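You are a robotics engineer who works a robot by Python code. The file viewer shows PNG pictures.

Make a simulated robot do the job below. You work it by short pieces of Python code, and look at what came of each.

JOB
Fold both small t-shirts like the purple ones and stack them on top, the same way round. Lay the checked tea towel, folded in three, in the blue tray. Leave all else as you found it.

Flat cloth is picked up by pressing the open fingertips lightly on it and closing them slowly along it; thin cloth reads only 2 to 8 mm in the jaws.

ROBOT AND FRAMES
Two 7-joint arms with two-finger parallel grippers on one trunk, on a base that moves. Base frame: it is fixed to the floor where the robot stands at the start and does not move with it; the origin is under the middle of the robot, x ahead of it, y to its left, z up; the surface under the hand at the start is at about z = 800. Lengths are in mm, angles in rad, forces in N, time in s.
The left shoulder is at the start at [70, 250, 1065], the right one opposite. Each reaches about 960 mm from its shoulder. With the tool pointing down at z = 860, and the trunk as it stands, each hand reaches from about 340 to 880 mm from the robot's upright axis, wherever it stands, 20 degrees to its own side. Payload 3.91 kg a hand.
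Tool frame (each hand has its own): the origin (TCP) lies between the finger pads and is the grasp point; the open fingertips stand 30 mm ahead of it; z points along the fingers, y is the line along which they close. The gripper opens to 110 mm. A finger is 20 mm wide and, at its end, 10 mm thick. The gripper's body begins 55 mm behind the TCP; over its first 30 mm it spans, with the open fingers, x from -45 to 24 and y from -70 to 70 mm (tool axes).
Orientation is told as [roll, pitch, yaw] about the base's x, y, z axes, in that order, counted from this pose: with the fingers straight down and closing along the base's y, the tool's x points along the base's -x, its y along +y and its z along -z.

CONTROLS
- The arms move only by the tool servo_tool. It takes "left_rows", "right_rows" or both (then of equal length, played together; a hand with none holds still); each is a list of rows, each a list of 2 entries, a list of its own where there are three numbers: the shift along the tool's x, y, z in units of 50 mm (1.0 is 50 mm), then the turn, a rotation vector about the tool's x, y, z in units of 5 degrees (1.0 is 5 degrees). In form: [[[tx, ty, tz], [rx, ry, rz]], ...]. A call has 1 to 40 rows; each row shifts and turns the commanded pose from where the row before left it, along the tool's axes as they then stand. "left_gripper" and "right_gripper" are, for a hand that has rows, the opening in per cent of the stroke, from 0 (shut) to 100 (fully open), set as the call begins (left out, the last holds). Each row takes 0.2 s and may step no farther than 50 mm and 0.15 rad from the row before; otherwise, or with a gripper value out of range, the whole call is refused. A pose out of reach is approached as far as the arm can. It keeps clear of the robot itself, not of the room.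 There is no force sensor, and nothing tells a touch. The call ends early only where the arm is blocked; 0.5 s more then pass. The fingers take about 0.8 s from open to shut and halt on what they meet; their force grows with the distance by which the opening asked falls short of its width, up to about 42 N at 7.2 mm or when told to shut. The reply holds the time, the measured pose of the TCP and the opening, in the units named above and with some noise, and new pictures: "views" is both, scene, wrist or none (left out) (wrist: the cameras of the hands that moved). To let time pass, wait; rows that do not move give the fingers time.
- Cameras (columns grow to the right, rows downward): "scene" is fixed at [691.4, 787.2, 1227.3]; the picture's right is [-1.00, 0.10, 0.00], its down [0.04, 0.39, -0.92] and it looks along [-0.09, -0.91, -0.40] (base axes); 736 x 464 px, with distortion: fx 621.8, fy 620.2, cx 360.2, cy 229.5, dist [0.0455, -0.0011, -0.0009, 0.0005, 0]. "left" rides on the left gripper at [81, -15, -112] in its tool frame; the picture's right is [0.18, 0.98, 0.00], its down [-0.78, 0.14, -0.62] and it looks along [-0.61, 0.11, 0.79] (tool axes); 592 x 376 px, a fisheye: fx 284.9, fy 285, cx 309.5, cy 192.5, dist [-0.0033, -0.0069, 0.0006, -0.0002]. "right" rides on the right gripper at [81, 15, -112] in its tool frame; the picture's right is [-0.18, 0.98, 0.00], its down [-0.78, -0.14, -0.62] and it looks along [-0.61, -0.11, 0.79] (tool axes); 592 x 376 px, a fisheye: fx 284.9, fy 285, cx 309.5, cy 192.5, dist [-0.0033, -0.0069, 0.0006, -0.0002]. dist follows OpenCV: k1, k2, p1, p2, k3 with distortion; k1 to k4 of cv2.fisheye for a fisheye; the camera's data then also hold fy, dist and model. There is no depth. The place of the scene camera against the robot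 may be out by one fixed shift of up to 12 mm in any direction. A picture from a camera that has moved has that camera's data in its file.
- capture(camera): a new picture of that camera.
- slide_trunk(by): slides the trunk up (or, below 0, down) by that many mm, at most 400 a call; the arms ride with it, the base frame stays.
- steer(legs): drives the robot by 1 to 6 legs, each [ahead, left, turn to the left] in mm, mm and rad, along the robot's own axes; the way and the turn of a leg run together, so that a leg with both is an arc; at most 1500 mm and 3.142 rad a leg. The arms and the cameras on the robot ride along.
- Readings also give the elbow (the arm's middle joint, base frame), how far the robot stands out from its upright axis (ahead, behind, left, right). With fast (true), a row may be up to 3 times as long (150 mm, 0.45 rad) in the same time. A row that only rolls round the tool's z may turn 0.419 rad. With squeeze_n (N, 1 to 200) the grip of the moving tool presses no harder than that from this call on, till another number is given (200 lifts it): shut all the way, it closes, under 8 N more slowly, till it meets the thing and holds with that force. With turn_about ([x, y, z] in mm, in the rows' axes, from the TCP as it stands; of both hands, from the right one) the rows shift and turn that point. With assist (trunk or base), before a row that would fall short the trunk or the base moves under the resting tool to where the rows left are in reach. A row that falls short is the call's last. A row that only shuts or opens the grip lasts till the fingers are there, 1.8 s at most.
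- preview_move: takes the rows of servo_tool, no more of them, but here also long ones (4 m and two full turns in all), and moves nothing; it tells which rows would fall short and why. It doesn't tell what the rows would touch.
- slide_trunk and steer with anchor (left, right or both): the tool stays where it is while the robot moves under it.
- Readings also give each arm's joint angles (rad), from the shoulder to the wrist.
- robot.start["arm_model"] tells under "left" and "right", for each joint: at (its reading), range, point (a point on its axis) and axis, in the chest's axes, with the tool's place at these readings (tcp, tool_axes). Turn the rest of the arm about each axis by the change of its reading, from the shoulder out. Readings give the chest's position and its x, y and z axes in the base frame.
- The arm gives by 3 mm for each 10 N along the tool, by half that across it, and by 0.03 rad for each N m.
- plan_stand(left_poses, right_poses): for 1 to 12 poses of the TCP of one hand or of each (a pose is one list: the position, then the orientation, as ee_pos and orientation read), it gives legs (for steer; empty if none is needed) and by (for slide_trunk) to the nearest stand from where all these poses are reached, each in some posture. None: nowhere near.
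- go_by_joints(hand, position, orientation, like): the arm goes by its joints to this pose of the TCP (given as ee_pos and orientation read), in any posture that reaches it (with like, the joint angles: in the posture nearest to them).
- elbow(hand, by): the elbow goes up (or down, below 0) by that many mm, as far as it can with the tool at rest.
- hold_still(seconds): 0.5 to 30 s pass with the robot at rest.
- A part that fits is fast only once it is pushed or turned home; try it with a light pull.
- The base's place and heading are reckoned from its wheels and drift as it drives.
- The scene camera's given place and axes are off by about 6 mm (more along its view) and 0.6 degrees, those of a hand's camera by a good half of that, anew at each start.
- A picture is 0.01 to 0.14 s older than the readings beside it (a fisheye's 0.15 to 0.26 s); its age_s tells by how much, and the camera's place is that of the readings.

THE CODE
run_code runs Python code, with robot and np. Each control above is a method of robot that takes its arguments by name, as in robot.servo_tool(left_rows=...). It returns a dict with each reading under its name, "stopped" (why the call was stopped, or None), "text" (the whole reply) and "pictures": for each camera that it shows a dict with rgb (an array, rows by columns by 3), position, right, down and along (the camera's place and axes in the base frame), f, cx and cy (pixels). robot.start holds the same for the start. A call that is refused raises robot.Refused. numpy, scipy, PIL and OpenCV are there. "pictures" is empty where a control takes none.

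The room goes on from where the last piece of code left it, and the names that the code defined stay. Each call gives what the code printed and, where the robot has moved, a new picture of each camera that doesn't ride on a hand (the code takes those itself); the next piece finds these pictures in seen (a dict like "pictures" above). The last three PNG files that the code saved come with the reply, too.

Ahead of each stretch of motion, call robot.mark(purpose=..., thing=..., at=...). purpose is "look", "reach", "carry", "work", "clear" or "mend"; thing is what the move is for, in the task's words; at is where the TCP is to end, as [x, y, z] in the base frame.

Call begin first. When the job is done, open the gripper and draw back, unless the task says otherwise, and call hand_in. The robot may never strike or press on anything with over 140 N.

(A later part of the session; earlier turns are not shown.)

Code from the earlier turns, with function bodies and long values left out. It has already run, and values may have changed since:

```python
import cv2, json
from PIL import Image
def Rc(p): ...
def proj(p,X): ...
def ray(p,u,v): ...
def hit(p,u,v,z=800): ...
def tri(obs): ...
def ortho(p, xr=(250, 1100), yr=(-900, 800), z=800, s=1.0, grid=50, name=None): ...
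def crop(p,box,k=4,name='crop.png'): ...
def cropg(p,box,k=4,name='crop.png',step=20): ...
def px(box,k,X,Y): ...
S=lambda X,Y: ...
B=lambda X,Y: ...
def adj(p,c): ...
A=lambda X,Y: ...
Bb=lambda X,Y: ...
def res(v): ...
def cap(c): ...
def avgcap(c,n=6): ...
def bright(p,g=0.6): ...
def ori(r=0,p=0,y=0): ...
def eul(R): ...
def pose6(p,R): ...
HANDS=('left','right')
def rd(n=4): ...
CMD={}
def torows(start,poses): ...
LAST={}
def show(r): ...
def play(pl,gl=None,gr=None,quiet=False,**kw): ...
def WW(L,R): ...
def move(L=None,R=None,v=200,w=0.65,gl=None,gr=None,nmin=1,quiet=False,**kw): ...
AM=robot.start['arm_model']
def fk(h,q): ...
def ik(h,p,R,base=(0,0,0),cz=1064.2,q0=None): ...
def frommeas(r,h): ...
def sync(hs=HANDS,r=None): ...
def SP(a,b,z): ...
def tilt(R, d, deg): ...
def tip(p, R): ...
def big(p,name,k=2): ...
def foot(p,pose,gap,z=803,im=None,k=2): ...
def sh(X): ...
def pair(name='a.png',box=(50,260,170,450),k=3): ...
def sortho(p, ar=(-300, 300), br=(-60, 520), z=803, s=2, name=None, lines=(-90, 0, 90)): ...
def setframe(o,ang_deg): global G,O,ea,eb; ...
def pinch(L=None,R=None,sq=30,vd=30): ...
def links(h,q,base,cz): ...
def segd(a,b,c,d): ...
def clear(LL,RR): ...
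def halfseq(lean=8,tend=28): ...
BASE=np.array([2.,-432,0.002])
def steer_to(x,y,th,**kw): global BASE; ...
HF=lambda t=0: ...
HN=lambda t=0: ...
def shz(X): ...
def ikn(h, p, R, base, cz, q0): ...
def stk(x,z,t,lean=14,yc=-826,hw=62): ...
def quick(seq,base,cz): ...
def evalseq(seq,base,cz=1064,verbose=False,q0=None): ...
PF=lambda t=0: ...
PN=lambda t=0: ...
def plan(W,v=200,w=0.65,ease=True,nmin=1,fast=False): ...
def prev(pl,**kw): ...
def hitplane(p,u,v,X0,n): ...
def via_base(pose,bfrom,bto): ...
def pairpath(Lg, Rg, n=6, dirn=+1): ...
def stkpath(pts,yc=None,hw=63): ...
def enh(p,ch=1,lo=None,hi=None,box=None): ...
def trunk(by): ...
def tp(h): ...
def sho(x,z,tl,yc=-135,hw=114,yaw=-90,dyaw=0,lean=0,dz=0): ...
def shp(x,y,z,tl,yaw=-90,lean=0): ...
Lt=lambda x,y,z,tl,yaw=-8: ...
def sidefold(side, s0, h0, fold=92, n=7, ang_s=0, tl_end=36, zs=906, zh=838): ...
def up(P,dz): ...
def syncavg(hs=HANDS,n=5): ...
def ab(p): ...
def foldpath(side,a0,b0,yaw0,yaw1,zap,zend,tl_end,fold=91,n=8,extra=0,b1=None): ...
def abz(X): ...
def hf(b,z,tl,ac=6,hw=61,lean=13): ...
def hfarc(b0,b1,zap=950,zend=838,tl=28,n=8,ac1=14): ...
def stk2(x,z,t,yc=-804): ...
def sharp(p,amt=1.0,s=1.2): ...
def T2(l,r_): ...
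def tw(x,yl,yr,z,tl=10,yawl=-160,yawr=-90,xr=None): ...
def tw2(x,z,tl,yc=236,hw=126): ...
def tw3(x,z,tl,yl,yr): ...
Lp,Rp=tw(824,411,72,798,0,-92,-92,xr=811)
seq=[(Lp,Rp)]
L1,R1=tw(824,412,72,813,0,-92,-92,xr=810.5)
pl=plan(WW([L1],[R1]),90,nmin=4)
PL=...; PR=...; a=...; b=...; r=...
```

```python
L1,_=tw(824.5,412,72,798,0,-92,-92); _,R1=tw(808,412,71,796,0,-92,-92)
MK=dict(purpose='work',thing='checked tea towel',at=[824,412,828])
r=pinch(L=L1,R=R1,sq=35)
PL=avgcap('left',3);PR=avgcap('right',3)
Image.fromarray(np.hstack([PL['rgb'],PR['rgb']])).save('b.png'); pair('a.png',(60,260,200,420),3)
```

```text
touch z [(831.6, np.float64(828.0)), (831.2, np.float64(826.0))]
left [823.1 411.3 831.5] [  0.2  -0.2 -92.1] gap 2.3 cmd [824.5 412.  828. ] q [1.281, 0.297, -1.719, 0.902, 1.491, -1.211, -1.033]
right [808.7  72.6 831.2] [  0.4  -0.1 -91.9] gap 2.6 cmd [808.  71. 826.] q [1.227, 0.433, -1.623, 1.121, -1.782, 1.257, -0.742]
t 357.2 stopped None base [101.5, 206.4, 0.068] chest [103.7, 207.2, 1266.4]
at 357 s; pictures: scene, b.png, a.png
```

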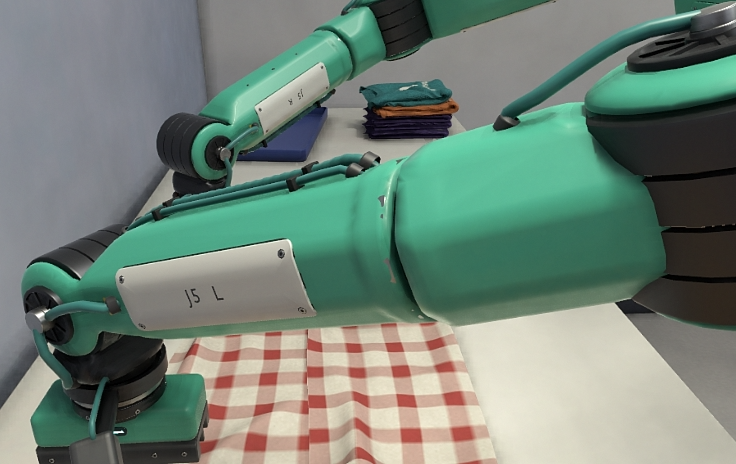

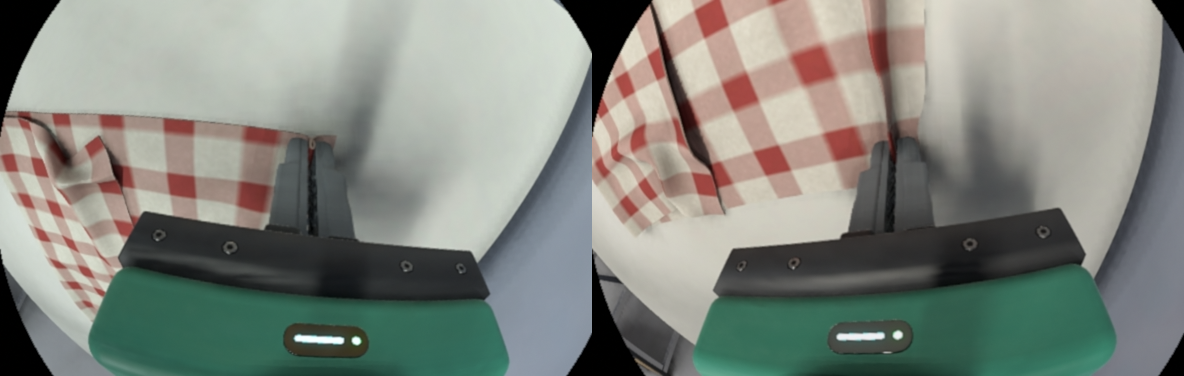

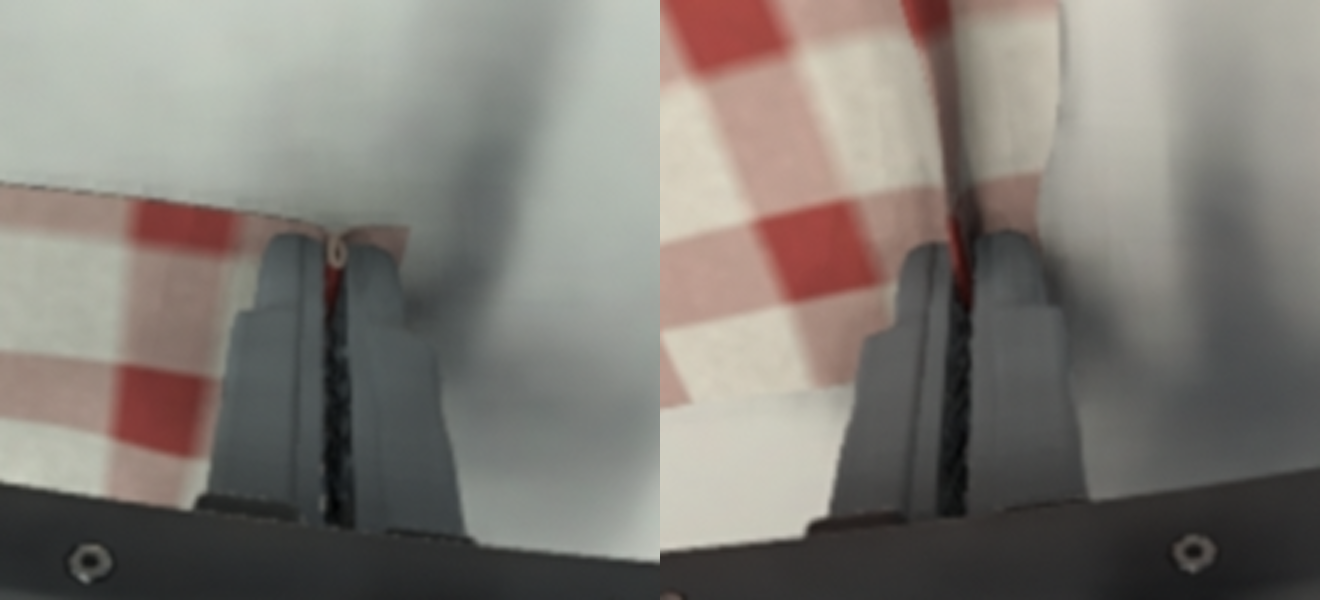

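```python
PS=avgcap('scene',4)
a=ortho(PL,(480,880),(300,470),803,2.2,grid=20); b=ortho(PR,(480,880),(20,240),803,2.2,grid=20)
Image.fromarray(np.hstack([a,b])).save('a.png')
ortho(PS,(450,900),(0,420),803,2,name='c.png');
```

```text
at 357 s; pictures: a.png, c.png
```

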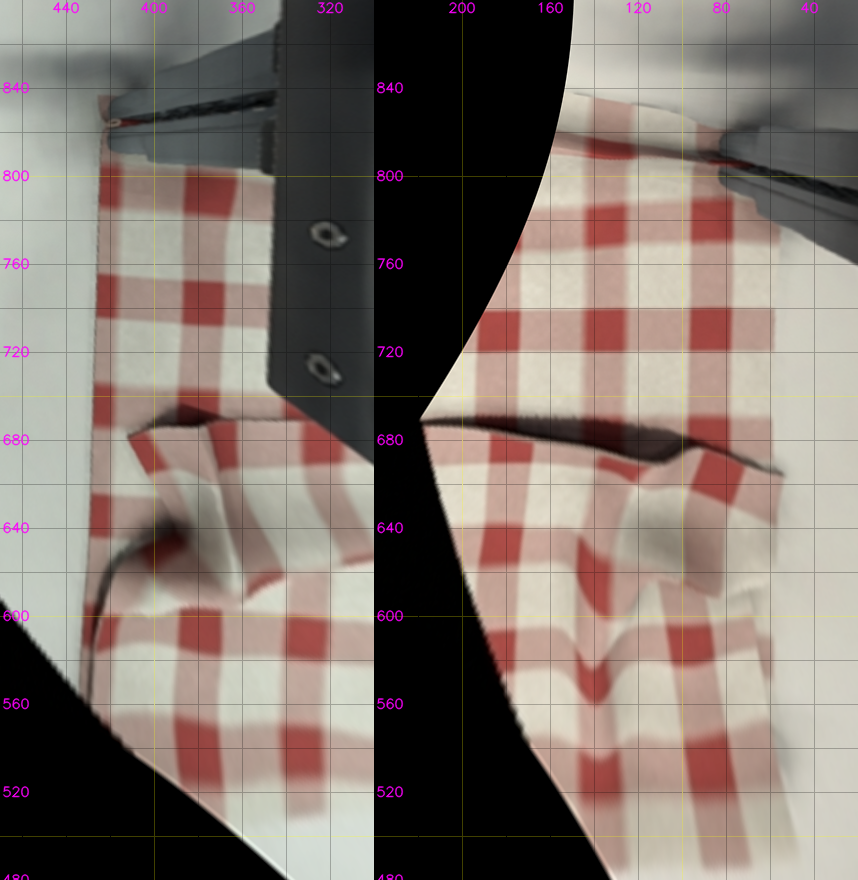

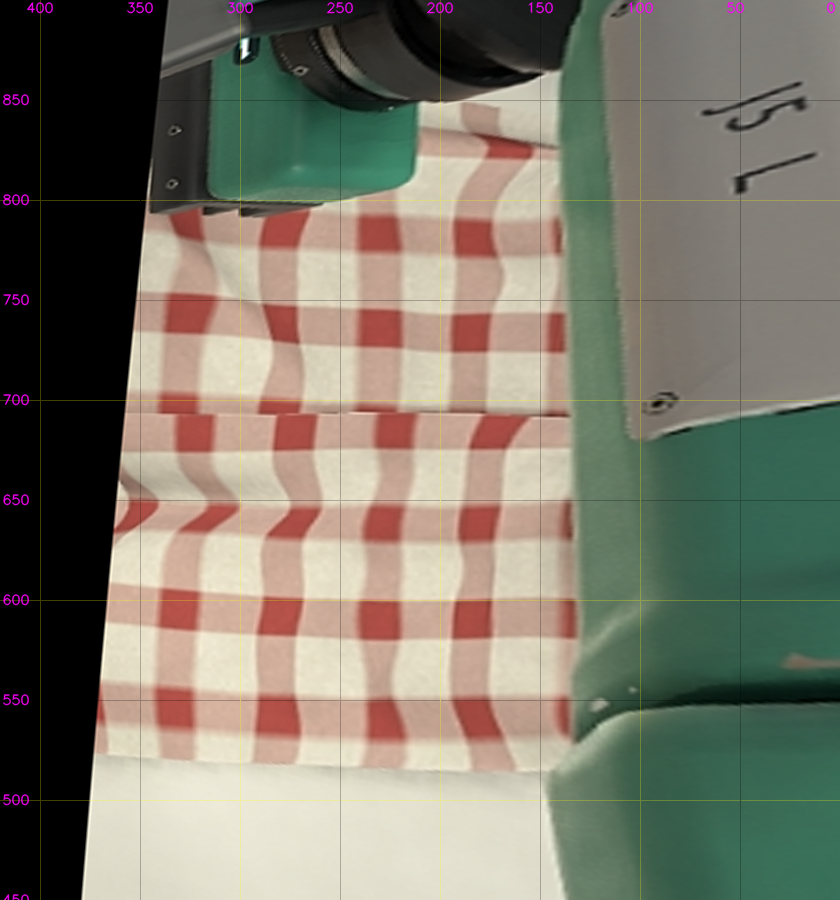

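```python
Ls,Rs=[],[]
for x,z,tl,dy in [(820,822,0,0),(800,866,3,0.5),(757,906,8,1),(700,920,13,2),(642,904,18,3),(600,866,23,3.5),(580,828,25,4)]:
    l,r_=tw(x,411.5+dy,72+dy,z,tl,-92,-92,xr=x-15); r_=(r_[0]-[0,0,2],r_[1]); Ls.append(l);Rs.append(r_)
pl=plan(WW(Ls,Rs),130)
if prev(pl):
    robot.mark(purpose='work',thing='checked tea towel',at=Ls[-1][0].round().tolist())
    r=play(pl)
    PL=avgcap('left',3);PR=avgcap('right',3);PS=avgcap('scene',3)
    Image.fromarray(np.hstack([PL['rgb'],PR['rgb']])).save('b.png')
    ortho(PS,(450,800),(0,450),808,2,name='c.png')
    a=ortho(PL,(460,760),(300,480),808,2.6,grid=20); b=ortho(PR,(460,760),(20,240),808,2.6,grid=20)
    Image.fromarray(np.hstack([a,b])).save('a.png')
```

```text
15 rows: every row is in reach
left [565.7 413.9 856. ] [ 24.9   0.6 -91.7] gap 2.3 cmd [567.3 415.5 855.2] q [1.225, 0.803, -1.906, 2.133, 0.562, -1.19, -0.035]
right [553.2  78.3 851.7] [ 25.2   0.9 -91.8] gap 2.6 cmd [552.3  76.  853.2] q [1.119, 0.75, -1.841, 2.187, -2.644, 1.37, 0.195]
t 361.5 stopped None base [101.5, 206.4, 0.068] chest [104.0, 207.5, 1266.7]
at 362 s; pictures: scene, b.png, c.png, a.png
```

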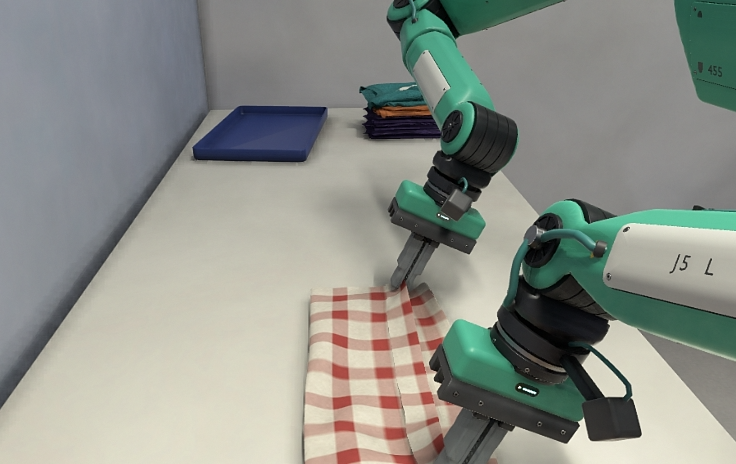

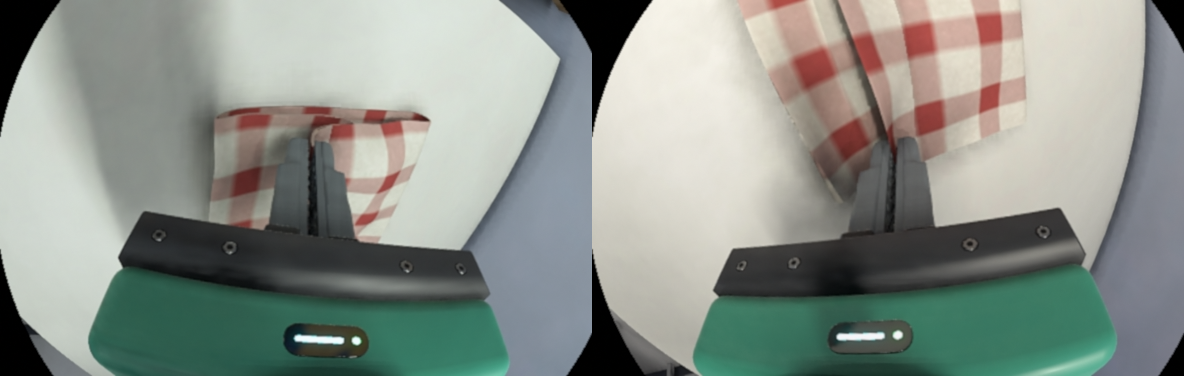

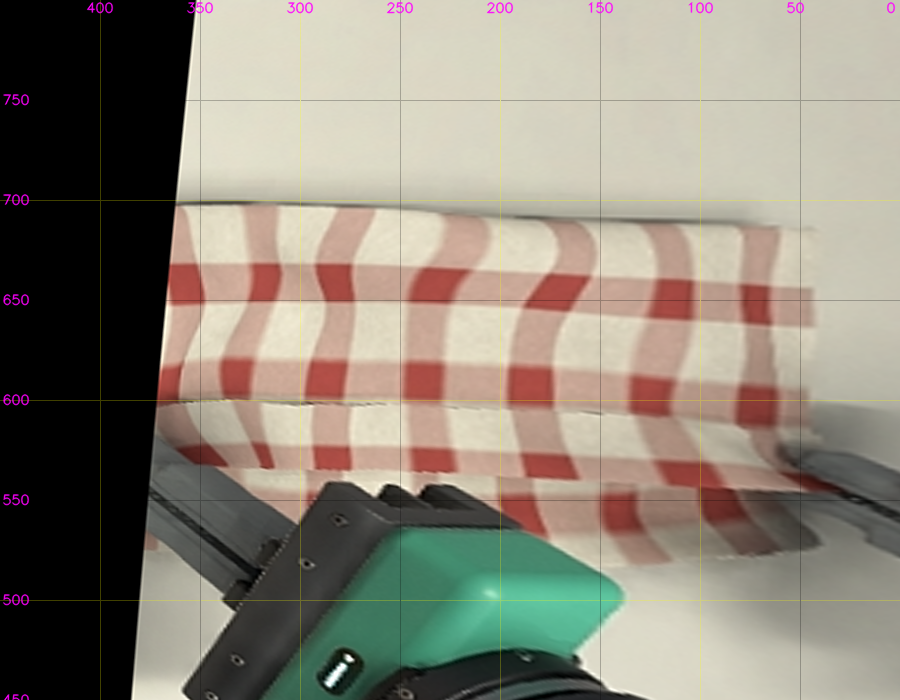

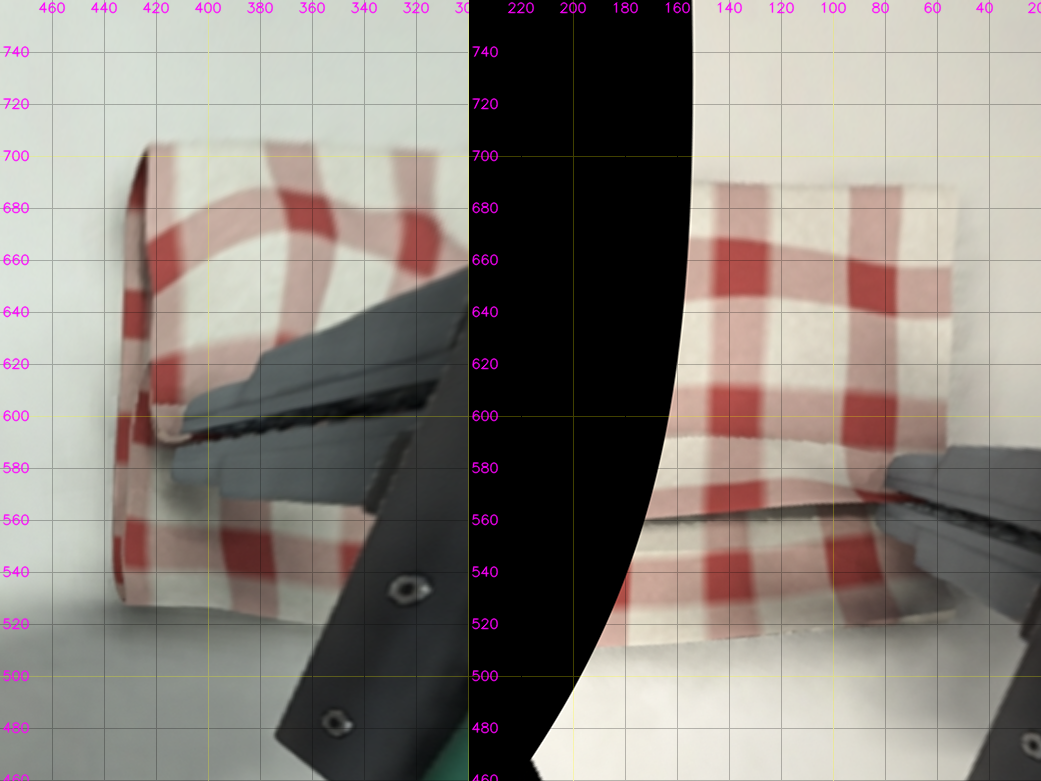

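```python
robot.mark(purpose='work',thing='checked tea towel',at=[566,415,857])
l,r_=tw(577,415.5,76,831,22,-92,-92,xr=562)
r=move(L=[l],R=[r_],gl=58,gr=58,nmin=4)
PL=avgcap('left',3);PR=avgcap('right',3);PS=avgcap('scene',3)
Image.fromarray(np.hstack([PL['rgb'],PR['rgb']])).save('b.png'); pair('a.png',(20,240,170,450),2.4)
Image.fromarray(cv2.resize(PS['rgb'][250:464,280:520],None,fx=4,fy=4,interpolation=cv2.INTER_CUBIC)).save('c.png')
```

```text
left [566.3 415.5 858.2] [ 22.1   0.7 -91.7] gap 57.8 cmd [565.8 415.5 858.8] q [1.244, 0.798, -1.899, 2.122, 0.644, -1.194, -0.07]
right [553.1  78.5 861.5] [ 22.1   0.6 -91.8] gap 58.3 cmd [550.8  76.  858.8] q [1.138, 0.757, -1.824, 2.19, -2.559, 1.368, 0.164]
t 362.7 stopped None base [101.5, 206.4, 0.068] chest [104.1, 207.6, 1266.7]
at 363 s; pictures: scene, b.png, a.png, c.png
```

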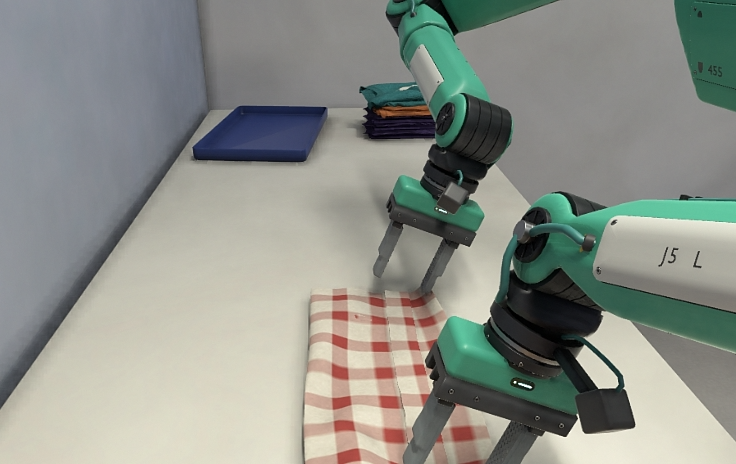

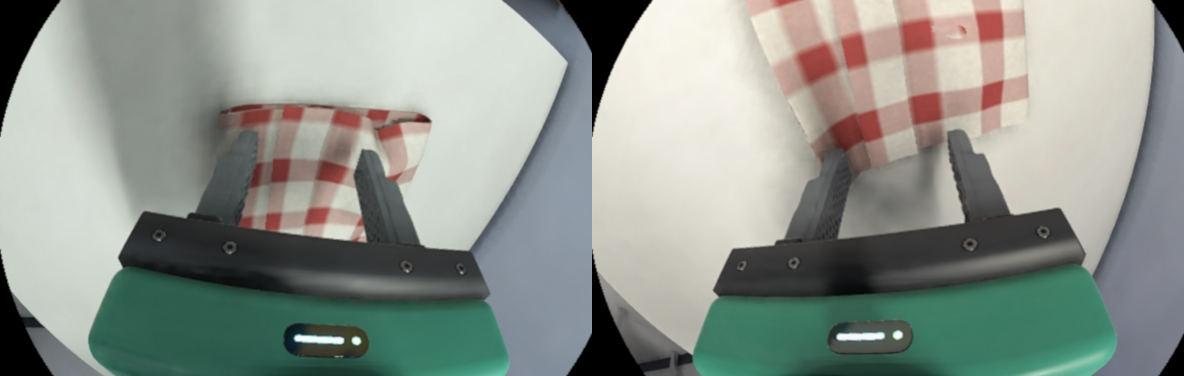

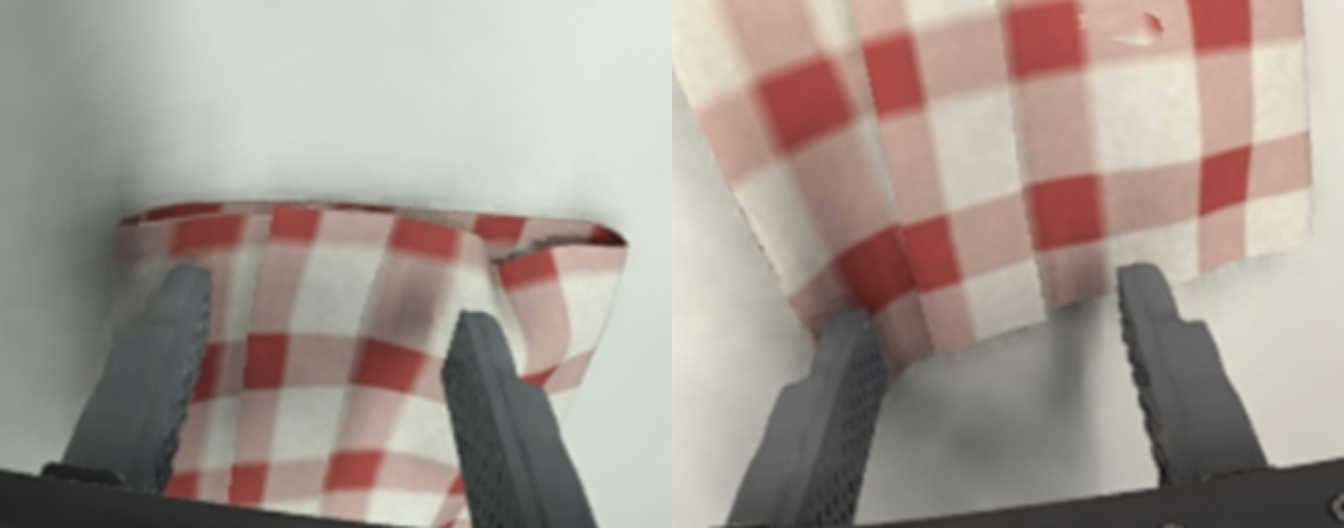

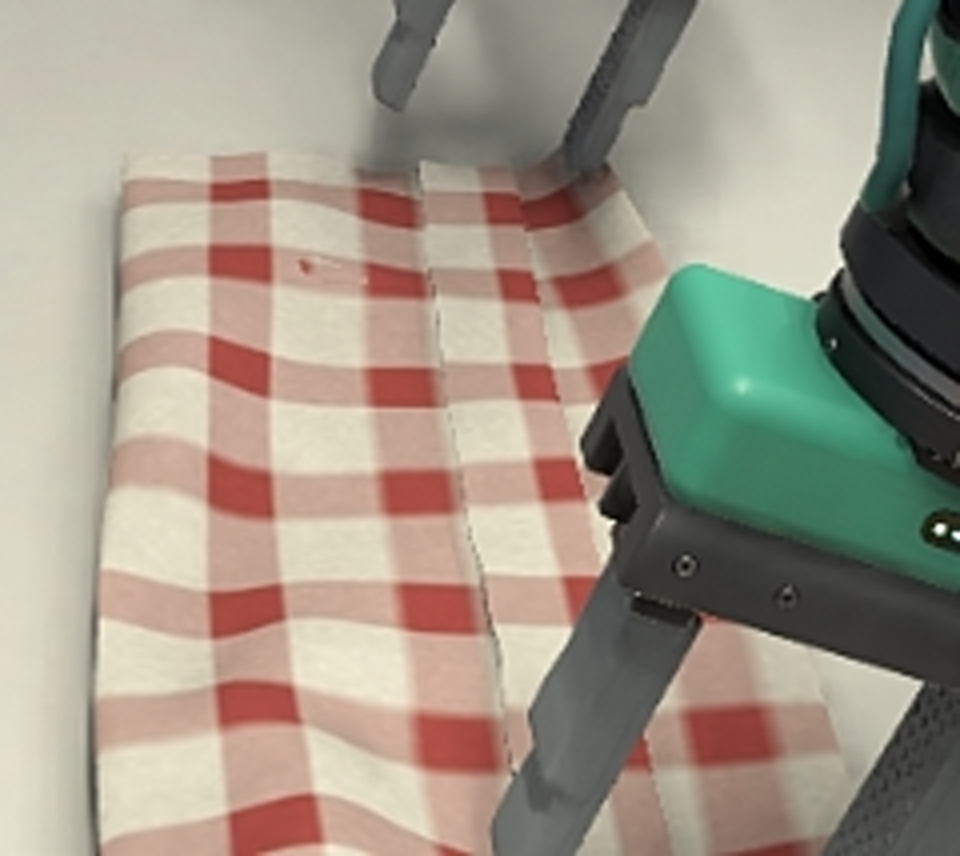

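```python
ortho(PS,(480,740),(20,400),808,2.6,grid=20,name='c.png')
a=ortho(PL,(480,740),(280,460),808,3.2,grid=20); b=ortho(PR,(480,740),(30,210),808,3.2,grid=20)
Image.fromarray(np.hstack([a,b])).save('a.png')
Image.fromarray(cv2.resize(PL['rgb'][90:250,200:450],None,fx=5,fy=5,interpolation=cv2.INTER_CUBIC)).save('b.png')
```

```text
at 363 s; pictures: c.png, a.png, b.png
```

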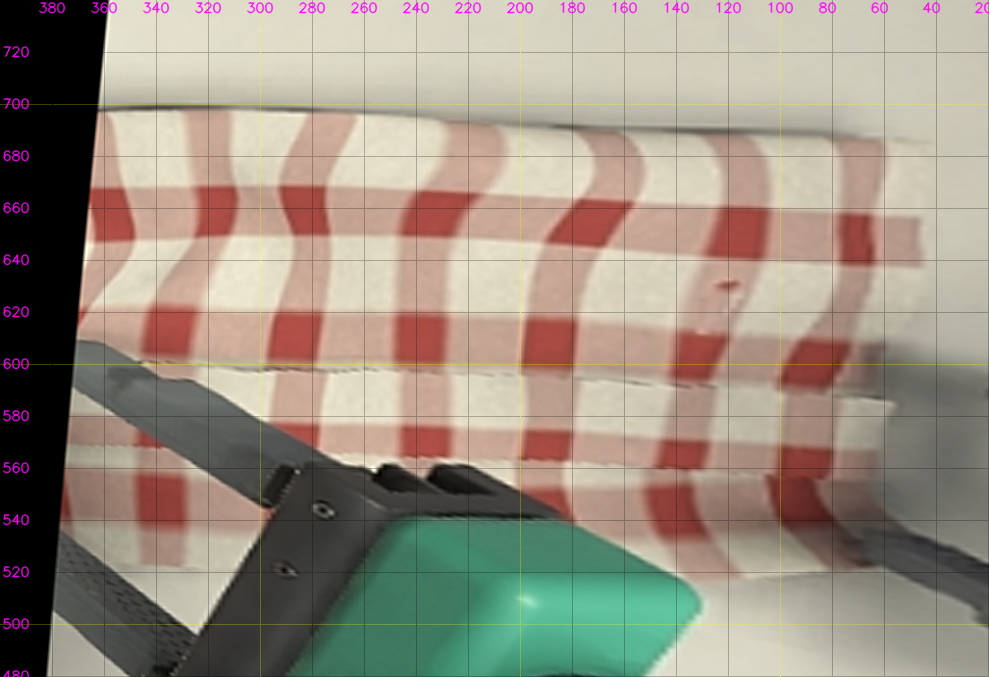

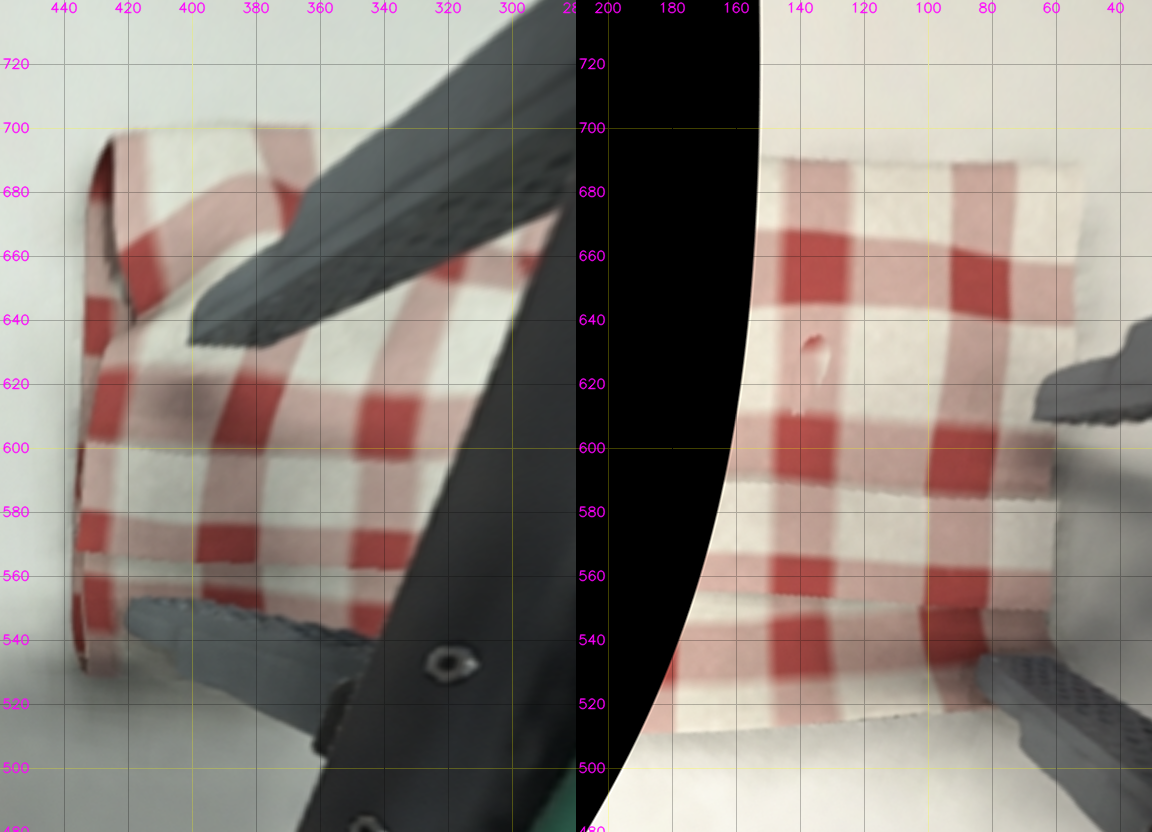

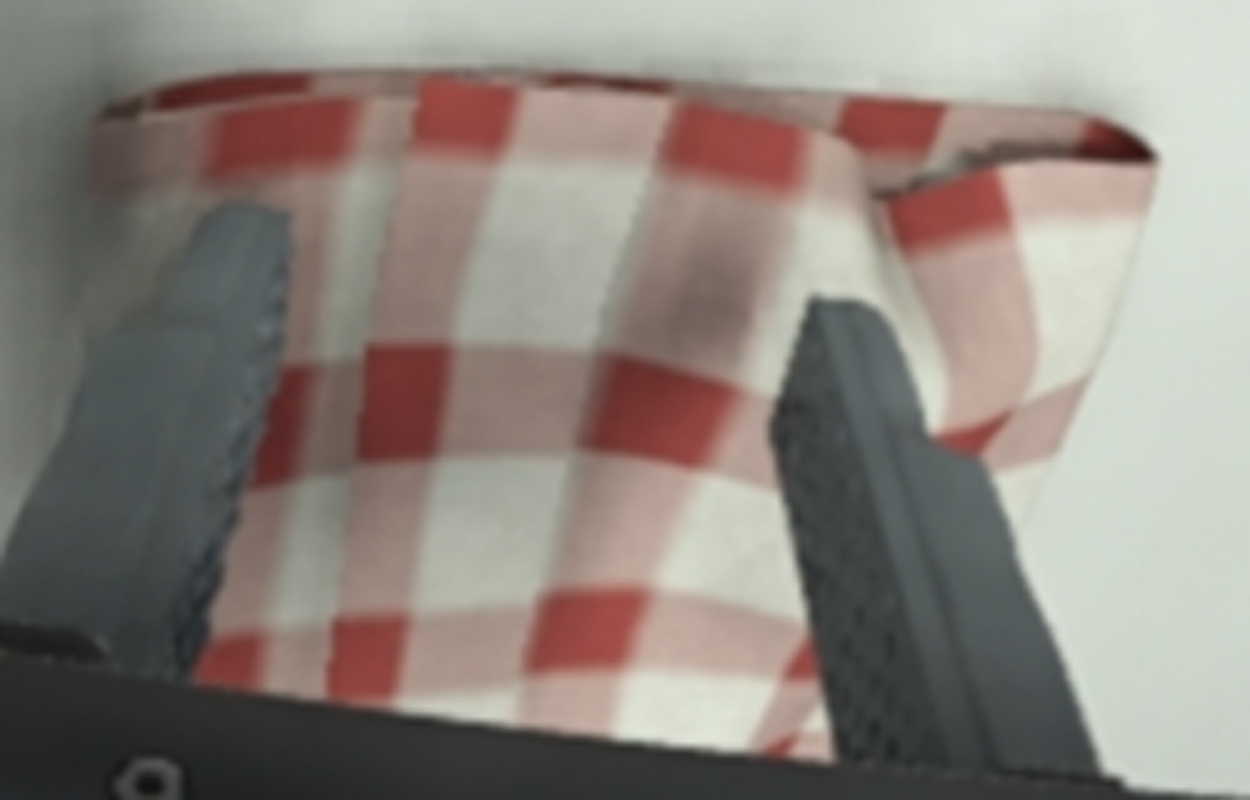

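```python
print(LAST['r']['text'][:1500])
ortho(PS,(250,1000),(-1100,-450),825,1.4,name='c.png');
```

```text
clock: 362.7
left_ee_pos: [566.3, 415.5, 858.2]
left_orientation: [0.386, 0.012, -1.601]
left_finger_gap: 57.8
left_joint angles: [1.244, 0.798, -1.899, 2.122, 0.644, -1.194, -0.07]
left_elbow: [409.3, 749.1, 1166.9]
right_ee_pos: [553.1, 78.5, 861.5]
right_orientation: [0.385, 0.011, -1.603]
right_finger_gap: 58.3
right_joint angles: [1.138, 0.757, -1.824, 2.19, -2.559, 1.368, 0.164]
right_elbow: [475.5, -277.7, 1135.7]
left joints allow a turn about the tool's z of: [3.316, -4.538]
right joints allow a turn about the tool's z of: [3.491, -3.665]
trunk travel left (down, up): [-703.0, 237.0]
robot x, y, heading: [101.5, 206.4, 0.068]
stands out: [527.0, 290.0, 601.0, 587.0]
chest position: [104.1, 207.6, 1266.7]
chest axes: [[0.9978, 0.0655, -0.0034], [-0.0655, 0.9979, -0.0001], [0.0034, 0.0003, 1.0]]
at 363 s; pictures: c.png
```

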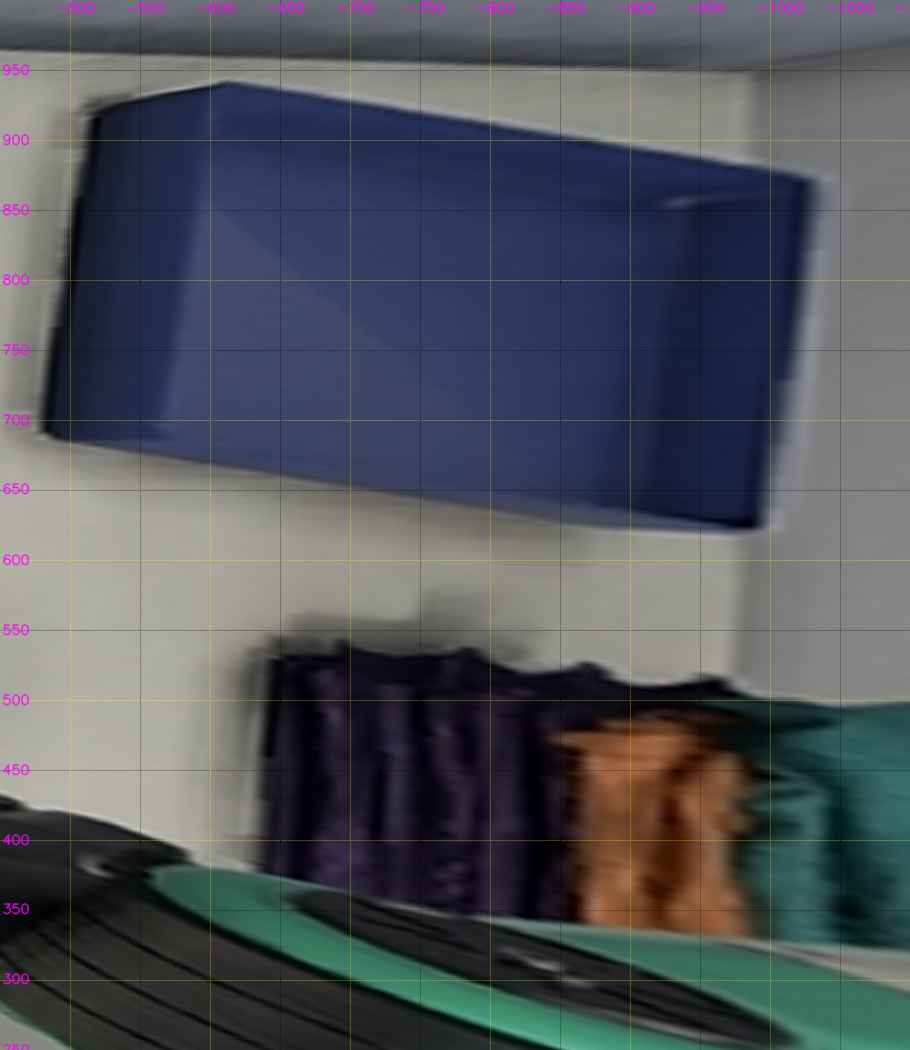

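```python
TC=np.array([780,-793,0.]); TA=np.radians(-9)
def trayp(a,z,tl,half=136,c=None,ang=None,b=0,dyl=0,dyr=0):
    c=TC if c is None else c; ang=TA if ang is None else ang
    u=np.array([np.cos(ang),np.sin(ang),0]); v=np.array([-np.sin(ang),np.cos(ang),0]); yw=np.degrees(ang)-90
    return tuple(tip(c+a*u+(b+s*half)*v+[0,0,z],tilt(ori(0,0,yw+d),u,tl)) for s,d in ((1,dyl),(-1,dyr)))
seqT=[trayp(*a) for a in [(70,1030,0),(90,965,10),(30,930,20),(-30,870,28),(-62,820,32),(-90,900,25)]]
qq={h:np.array(LAST['r'][h+'_joint angles']) for h in HANDS}
def boxd(a,b,lo,hi):
    P=a[None]+np.linspace(0,1,12)[:,None]*(b-a)[None]; return np.linalg.norm(np.maximum(0,np.maximum(lo-P,P-hi)),axis=1).min()
def ev2(seq,base,cz,verbose=False):
    q=dict(qq); worst=1e9; err=0; ey=0; sc=1e9; mg=9
    for L_,R_ in seq:
        for h,ps in (('left',L_),('right',R_)):
            q[h],e1,e2=ikn(h,ps[0],ps[1],base,cz,q[h]); err=max(err,e1+200*e2)
            lo,hi=np.array(AM[h]['range']).T; mg=min(mg,np.minimum(q[h]-lo,hi-q[h]).min())
        ll,lr=links('left',q['left'],base,cz),links('right',q['right'],base,cz)
        worst=min(worst,clear(ll,lr)); ey=min(ey,lr[0][1][1])
        sc=min(sc,min(boxd(a,b,np.array([300,-900,800]),np.array([535,-710,928]))-r for a,b,r in ll+lr))
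        if verbose: print(q['left'].round(2),q['right'].round(2),ll[0][1].round(0),lr[0][1].round(0),round(sc))
    return round(worst),round(float(err),1),round(ey),round(sc),round(mg,2)
import time; t0=time.time()
for cz in (1267,1180):
  for bx,by,th in [(100,-450,-0.2),(100,-500,-0.1),(100,-550,0),(100,-450,-0.35),(80,-400,-0.5),(100,-400,-0.35),(100,-500,-0.3),(60,-450,-0.4),(100,-350,-0.5),(60,-500,-0.2)]:
    print(cz,bx,by,th,ev2(seqT,np.array([bx,by,th]),cz))
print(time.time()-t0)
```

```text
1267 100 -450 -0.2 (110, 18.1, -1077, 22, np.float64(0.04))
1267 100 -500 -0.1 (110, 16.6, -1122, 22, np.float64(0.0))
1267 100 -550 0 (110, 17.9, -1161, 22, np.float64(0.0))
1267 100 -450 -0.35 (109, 232.0, -840, 81, np.float64(0.0))
1267 80 -400 -0.5 (103, 155.7, -803, 72, np.float64(0.0))
1267 100 -400 -0.35 (107, 211.8, -822, 81, np.float64(0.0))
1267 100 -500 -0.3 (110, 0.0, -1107, 22, np.float64(0.44))
1267 60 -450 -0.4 (106, 181.6, -827, 80, np.float64(0.0))
1267 100 -350 -0.5 (96, 151.0, -785, 70, np.float64(0.0))
1267 60 -500 -0.2 (110, 25.3, -1100, 22, np.float64(0.07))
1180 100 -450 -0.2 (110, 21.0, -1085, 22, np.float64(0.04))
1180 100 -500 -0.1 (110, 19.5, -1130, 22, np.float64(0.0))
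1180 100 -550 0 (110, 20.8, -1169, 22, np.float64(0.0))
1180 100 -450 -0.35 (108, 247.1, -843, 81, np.float64(0.0))
1180 80 -400 -0.5 (103, 170.0, -806, 70, np.float64(0.0))
1180 100 -400 -0.35 (105, 226.7, -825, 78, np.float64(0.0))
1180 100 -500 -0.3 (110, 0.0, -1115, 22, np.float64(0.33))
1180 60 -450 -0.4 (23, 224.8, -829, 75, np.float64(0.0))
1180 100 -350 -0.5 (96, 165.4, -789, 68, np.float64(0.0))
1180 60 -500 -0.2 (110, 28.2, -1109, 22, np.float64(0.07))
28.535771131515503
at 363 s; pictures: none, as the robot has not moved
```

```python
def ik_best(h,ps,base,cz,qs):
    best=None
    for q in qs:
        s=ikn(h,ps[0],ps[1],base,cz,np.array(q)); e=s[1]+200*s[2]
        if best is None or e<best[0]-0.5: best=(e,s[0])
        if e<0.5: break
    return best[1]
QS={'left':[[1.4,0.4,-1.65,1.2,1.4,-1.3,-0.9],[1.4,0.2,-1.65,0.8,1.5,-1.3,-0.3]],'right':[[1.35,0.5,-1.62,1.3,-1.75,1.35,-0.7],[1.35,0.5,-1.62,1.0,-1.6,1.35,-1.4]]}
def ev3(seq,base,cz,verbose=False):
    global qq
    qq={h:ik_best(h,seq[0][i],base,cz,QS[h]) for i,h in enumerate(HANDS)}
    return ev2(seq,base,cz,verbose)
print(HANDS)
for cz in (1230,):
  for bx,by,th in [(100,-400,-0.35),(100,-400,-0.6),(100,-400,-0.8),(100,-350,-0.5),(100,-350,-0.7),(100,-350,-0.9),(100,-300,-0.6),(100,-300,-0.8),(100,-300,-1.0),(60,-400,-0.6),(60,-400,-0.8),(60,-350,-0.7),(60,-450,-0.8),(60,-450,-1.0)]:
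    print(cz,bx,by,th,ev3(seqT,np.array([bx,by,th]),cz))
```

```text
('left', 'right')
1230 100 -400 -0.35 (106, 219.6, -824, 81, np.float64(0.0))
1230 100 -400 -0.6 (103, 155.5, -801, 70, np.float64(0.0))
1230 100 -400 -0.8 (103, 144.1, -779, 58, np.float64(0.0))
1230 100 -350 -0.5 (96, 158.6, -787, 69, np.float64(0.0))
1230 100 -350 -0.7 (101, 135.9, -918, 22, np.float64(0.07))
1230 100 -350 -0.9 (96, 191.3, -740, 36, np.float64(0.0))
1230 100 -300 -0.6 (96, 130.0, -749, 58, np.float64(0.0))
1230 100 -300 -0.8 (93, 184.9, -836, 22, np.float64(0.07))
1230 100 -300 -1.0 (92, 243.1, -707, 4, np.float64(0.0))
1230 60 -400 -0.6 (106, 129.1, -791, 61, np.float64(0.0))
1230 60 -400 -0.8 (101, 183.9, -769, 46, np.float64(0.0))
1230 60 -350 -0.7 (98, 174.8, -754, 49, np.float64(0.0))
1230 60 -450 -0.8 (106, 169.4, -950, 22, np.float64(0.0))
1230 60 -450 -1.0 (109, 242.4, -865, 13, np.float64(0.0))
at 363 s; pictures: none, as the robot has not moved
```

```python
print(np.round(AM['right']['range'],2).tolist())
for b in [(100,-400,-0.6),(100,-500,-0.3)]:
    print(b,ev3(seqT,np.array(b),1230,True))
for L_,R_ in seqT: print(L_[0].round(0),R_[0].round(0))
```

```text
[[-1.15, 2.97], [-0.4, 2.57], [-2.57, 2.57], [0.03, 2.51], [-2.86, 2.86], [-2.01, 2.01], [-3.0, 3.0]]
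[ 1.6   0.37 -1.59  0.87  1.6  -1.58 -0.62] [ 1.58 -0.21 -1.51  0.1  -1.64  1.38 -1.7 ] [ 686. -348. 1244.] [ 397. -784. 1238.] 238
[ 1.53  0.4  -1.65  0.97  1.45 -1.38 -0.54] [ 1.49 -0.2  -1.57  0.1  -1.58  1.16 -1.71] [ 690. -336. 1216.] [ 395. -785. 1202.] 201
[ 1.47  0.51 -1.67  1.37  1.17 -1.33 -0.2 ] [ 1.45 -0.21 -1.71  0.03 -1.39  1.16 -1.79] [ 697. -291. 1196.] [ 394. -781. 1181.] 171
[ 1.32  0.53 -1.65  1.59  0.85 -1.37  0.06] [ 1.36 -0.17 -1.84  0.03 -1.2   1.11 -1.87] [ 691. -276. 1143.] [ 384. -792. 1143.] 117
[ 1.2   0.51 -1.65  1.63  0.66 -1.4   0.16] [ 1.27 -0.15 -1.88  0.03 -1.11  1.03 -1.94] [ 678. -276. 1099.] [ 372. -797. 1110.] 70
[ 1.35  0.55 -1.63  1.76  0.92 -1.49  0.14] [ 1.4  -0.15 -1.89  0.03 -1.15  1.35 -1.87] [ 693. -271. 1153.] [ 384. -801. 1160.] 70
(100, -400, -0.6) (103, 155.5, -801, 70, np.float64(0.0))
[ 1.61  0.09 -1.62  0.71  1.63 -1.57 -0.8 ] [ 1.59  0.2  -1.57  0.55 -1.56  1.6  -1.37] [ 631. -387. 1247.] [ 457. -936. 1241.] 250
[ 1.53  0.14 -1.65  0.84  1.47 -1.37 -0.71] [ 1.53  0.28 -1.65  0.71 -1.58  1.32 -1.27] [ 636. -368. 1214.] [ 442. -964. 1213.] 230
[ 1.46  0.3  -1.65  1.3   1.17 -1.3  -0.35] [ 1.47  0.56 -1.66  1.27 -1.82  1.13 -0.93] [ 642. -303. 1189.] [  372. -1050.  1195.] 158
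[ 1.31  0.36 -1.65  1.55  0.84 -1.32 -0.1 ] [ 1.34  0.71 -1.68  1.57 -2.13  0.99 -0.67] [ 633. -276. 1133.] [  318. -1088.  1158.] 64
[ 1.18  0.37 -1.65  1.62  0.62 -1.34 -0.  ] [ 1.21  0.76 -1.65  1.65 -2.37  0.92 -0.54] [ 617. -269. 1085.] [  290. -1095.  1122.] 22
[ 1.28  0.4  -1.56  1.74  0.86 -1.49 -0.05] [ 1.37  0.82 -1.65  1.78 -2.11  1.11 -0.62] [ 630. -261. 1125.] [  283. -1111.  1171.] 22
(100, -500, -0.3) (110, 0.0, -1111, 22, np.float64(0.41))
[ 870. -670. 1060.] [ 828. -938. 1060.]
[ 885. -672.  995.] [ 842. -941.  995.]
[ 821. -662.  958.] [ 778. -930.  958.]
[ 758. -652.  896.] [ 715. -920.  896.]
[ 724. -646.  845.] [ 682. -915.  845.]
[ 700. -643.  927.] [ 657. -911.  927.]
at 363 s; pictures: none, as the robot has not moved
```

```python
seqT=[trayp(*a) for a in [(70,1020,25),(88,965,25),(30,930,27),(-30,870,28),(-62,820,28),(-75,900,20)]]
for cz in (1267,):
  for bx,by,th in [(100,-400,-0.3),(100,-350,-0.3),(100,-350,-0.15),(100,-300,-0.15),(100,-300,-0.3),(100,-350,-0.45),(100,-400,-0.45),(100,-400,-0.6),(70,-400,-0.3),(70,-350,-0.2),(70,-400,-0.45),(40,-400,-0.3)]:
    print(cz,bx,by,th,ev3(seqT,np.array([bx,by,th]),cz))
```

```text
1267 100 -400 -0.3 (110, 0.0, -1017, 30, np.float64(0.34))
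1267 100 -350 -0.3 (110, 0.0, -972, 30, np.float64(0.08))
1267 100 -350 -0.15 (110, 45.6, -985, 30, np.float64(0.0))
1267 100 -300 -0.15 (112, 88.5, -937, 30, np.float64(0.0))
1267 100 -300 -0.3 (110, 35.5, -924, 30, np.float64(0.0))
1267 100 -350 -0.45 (109, 1.3, -950, 30, np.float64(0.07))
1267 100 -400 -0.45 (110, 0.0, -994, 30, np.float64(0.5))
1267 100 -400 -0.6 (105, 22.5, -964, 30, np.float64(0.07))
1267 70 -400 -0.3 (110, 0.0, -1003, 30, np.float64(0.25))
1267 70 -350 -0.2 (110, 50.0, -970, 30, np.float64(0.0))
1267 70 -400 -0.45 (107, 10.7, -978, 30, np.float64(0.07))
1267 40 -400 -0.3 (110, 10.6, -986, 30, np.float64(0.07))
at 363 s; pictures: none, as the robot has not moved
```

```python
robot.mark(purpose='reach',thing='checked tea towel',at=[672,376,830])
a=tw(590,410,82,858,14,-92,-92,xr=576); b=tw(645,388,98,866,4,-92,-92,xr=632); c=tw(674,376,106,848,0,-92,-92,xr=661)
pl=plan(WW([a[0],b[0],c[0]],[a[1],b[1],c[1]]),140)
if prev(pl):
    r=play(pl,gl=56,gr=56)
    PL=avgcap('left',4);PR=avgcap('right',4);PS=avgcap('scene',3)
    Lp,Rp=tw(672,376,106,798,0,-92,-92,xr=661)
    a=foot(PL,Lp,56); b=foot(PR,Rp,56)
    Image.fromarray(np.hstack([a[60:480,250:900],b[60:480,250:900]])).save('b.png')
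    a=ortho(PL,(490,740),(300,460),808,3.2,grid=20); b=ortho(PR,(490,740),(30,220),808,3.2,grid=20)
    Image.fromarray(np.hstack([a,b])).save('a.png')
```

```text
6 rows: every row is in reach
left [671.7 374.  877.3] [  0.1   0.1 -91.9] gap 55.9 cmd [674. 376. 878.] q [1.358, 0.545, -1.791, 1.634, 1.353, -1.255, -0.525]
right [662.  107.9 876.7] [  0.1   0.2 -91.9] gap 56.5 cmd [661. 106. 878.] q [1.255, 0.602, -1.669, 1.728, -1.885, 1.34, -0.297]
t 364.3 stopped None base [101.5, 206.4, 0.068] chest [104.5, 206.2, 1266.7]
at 364 s; pictures: scene, b.png, a.png
```

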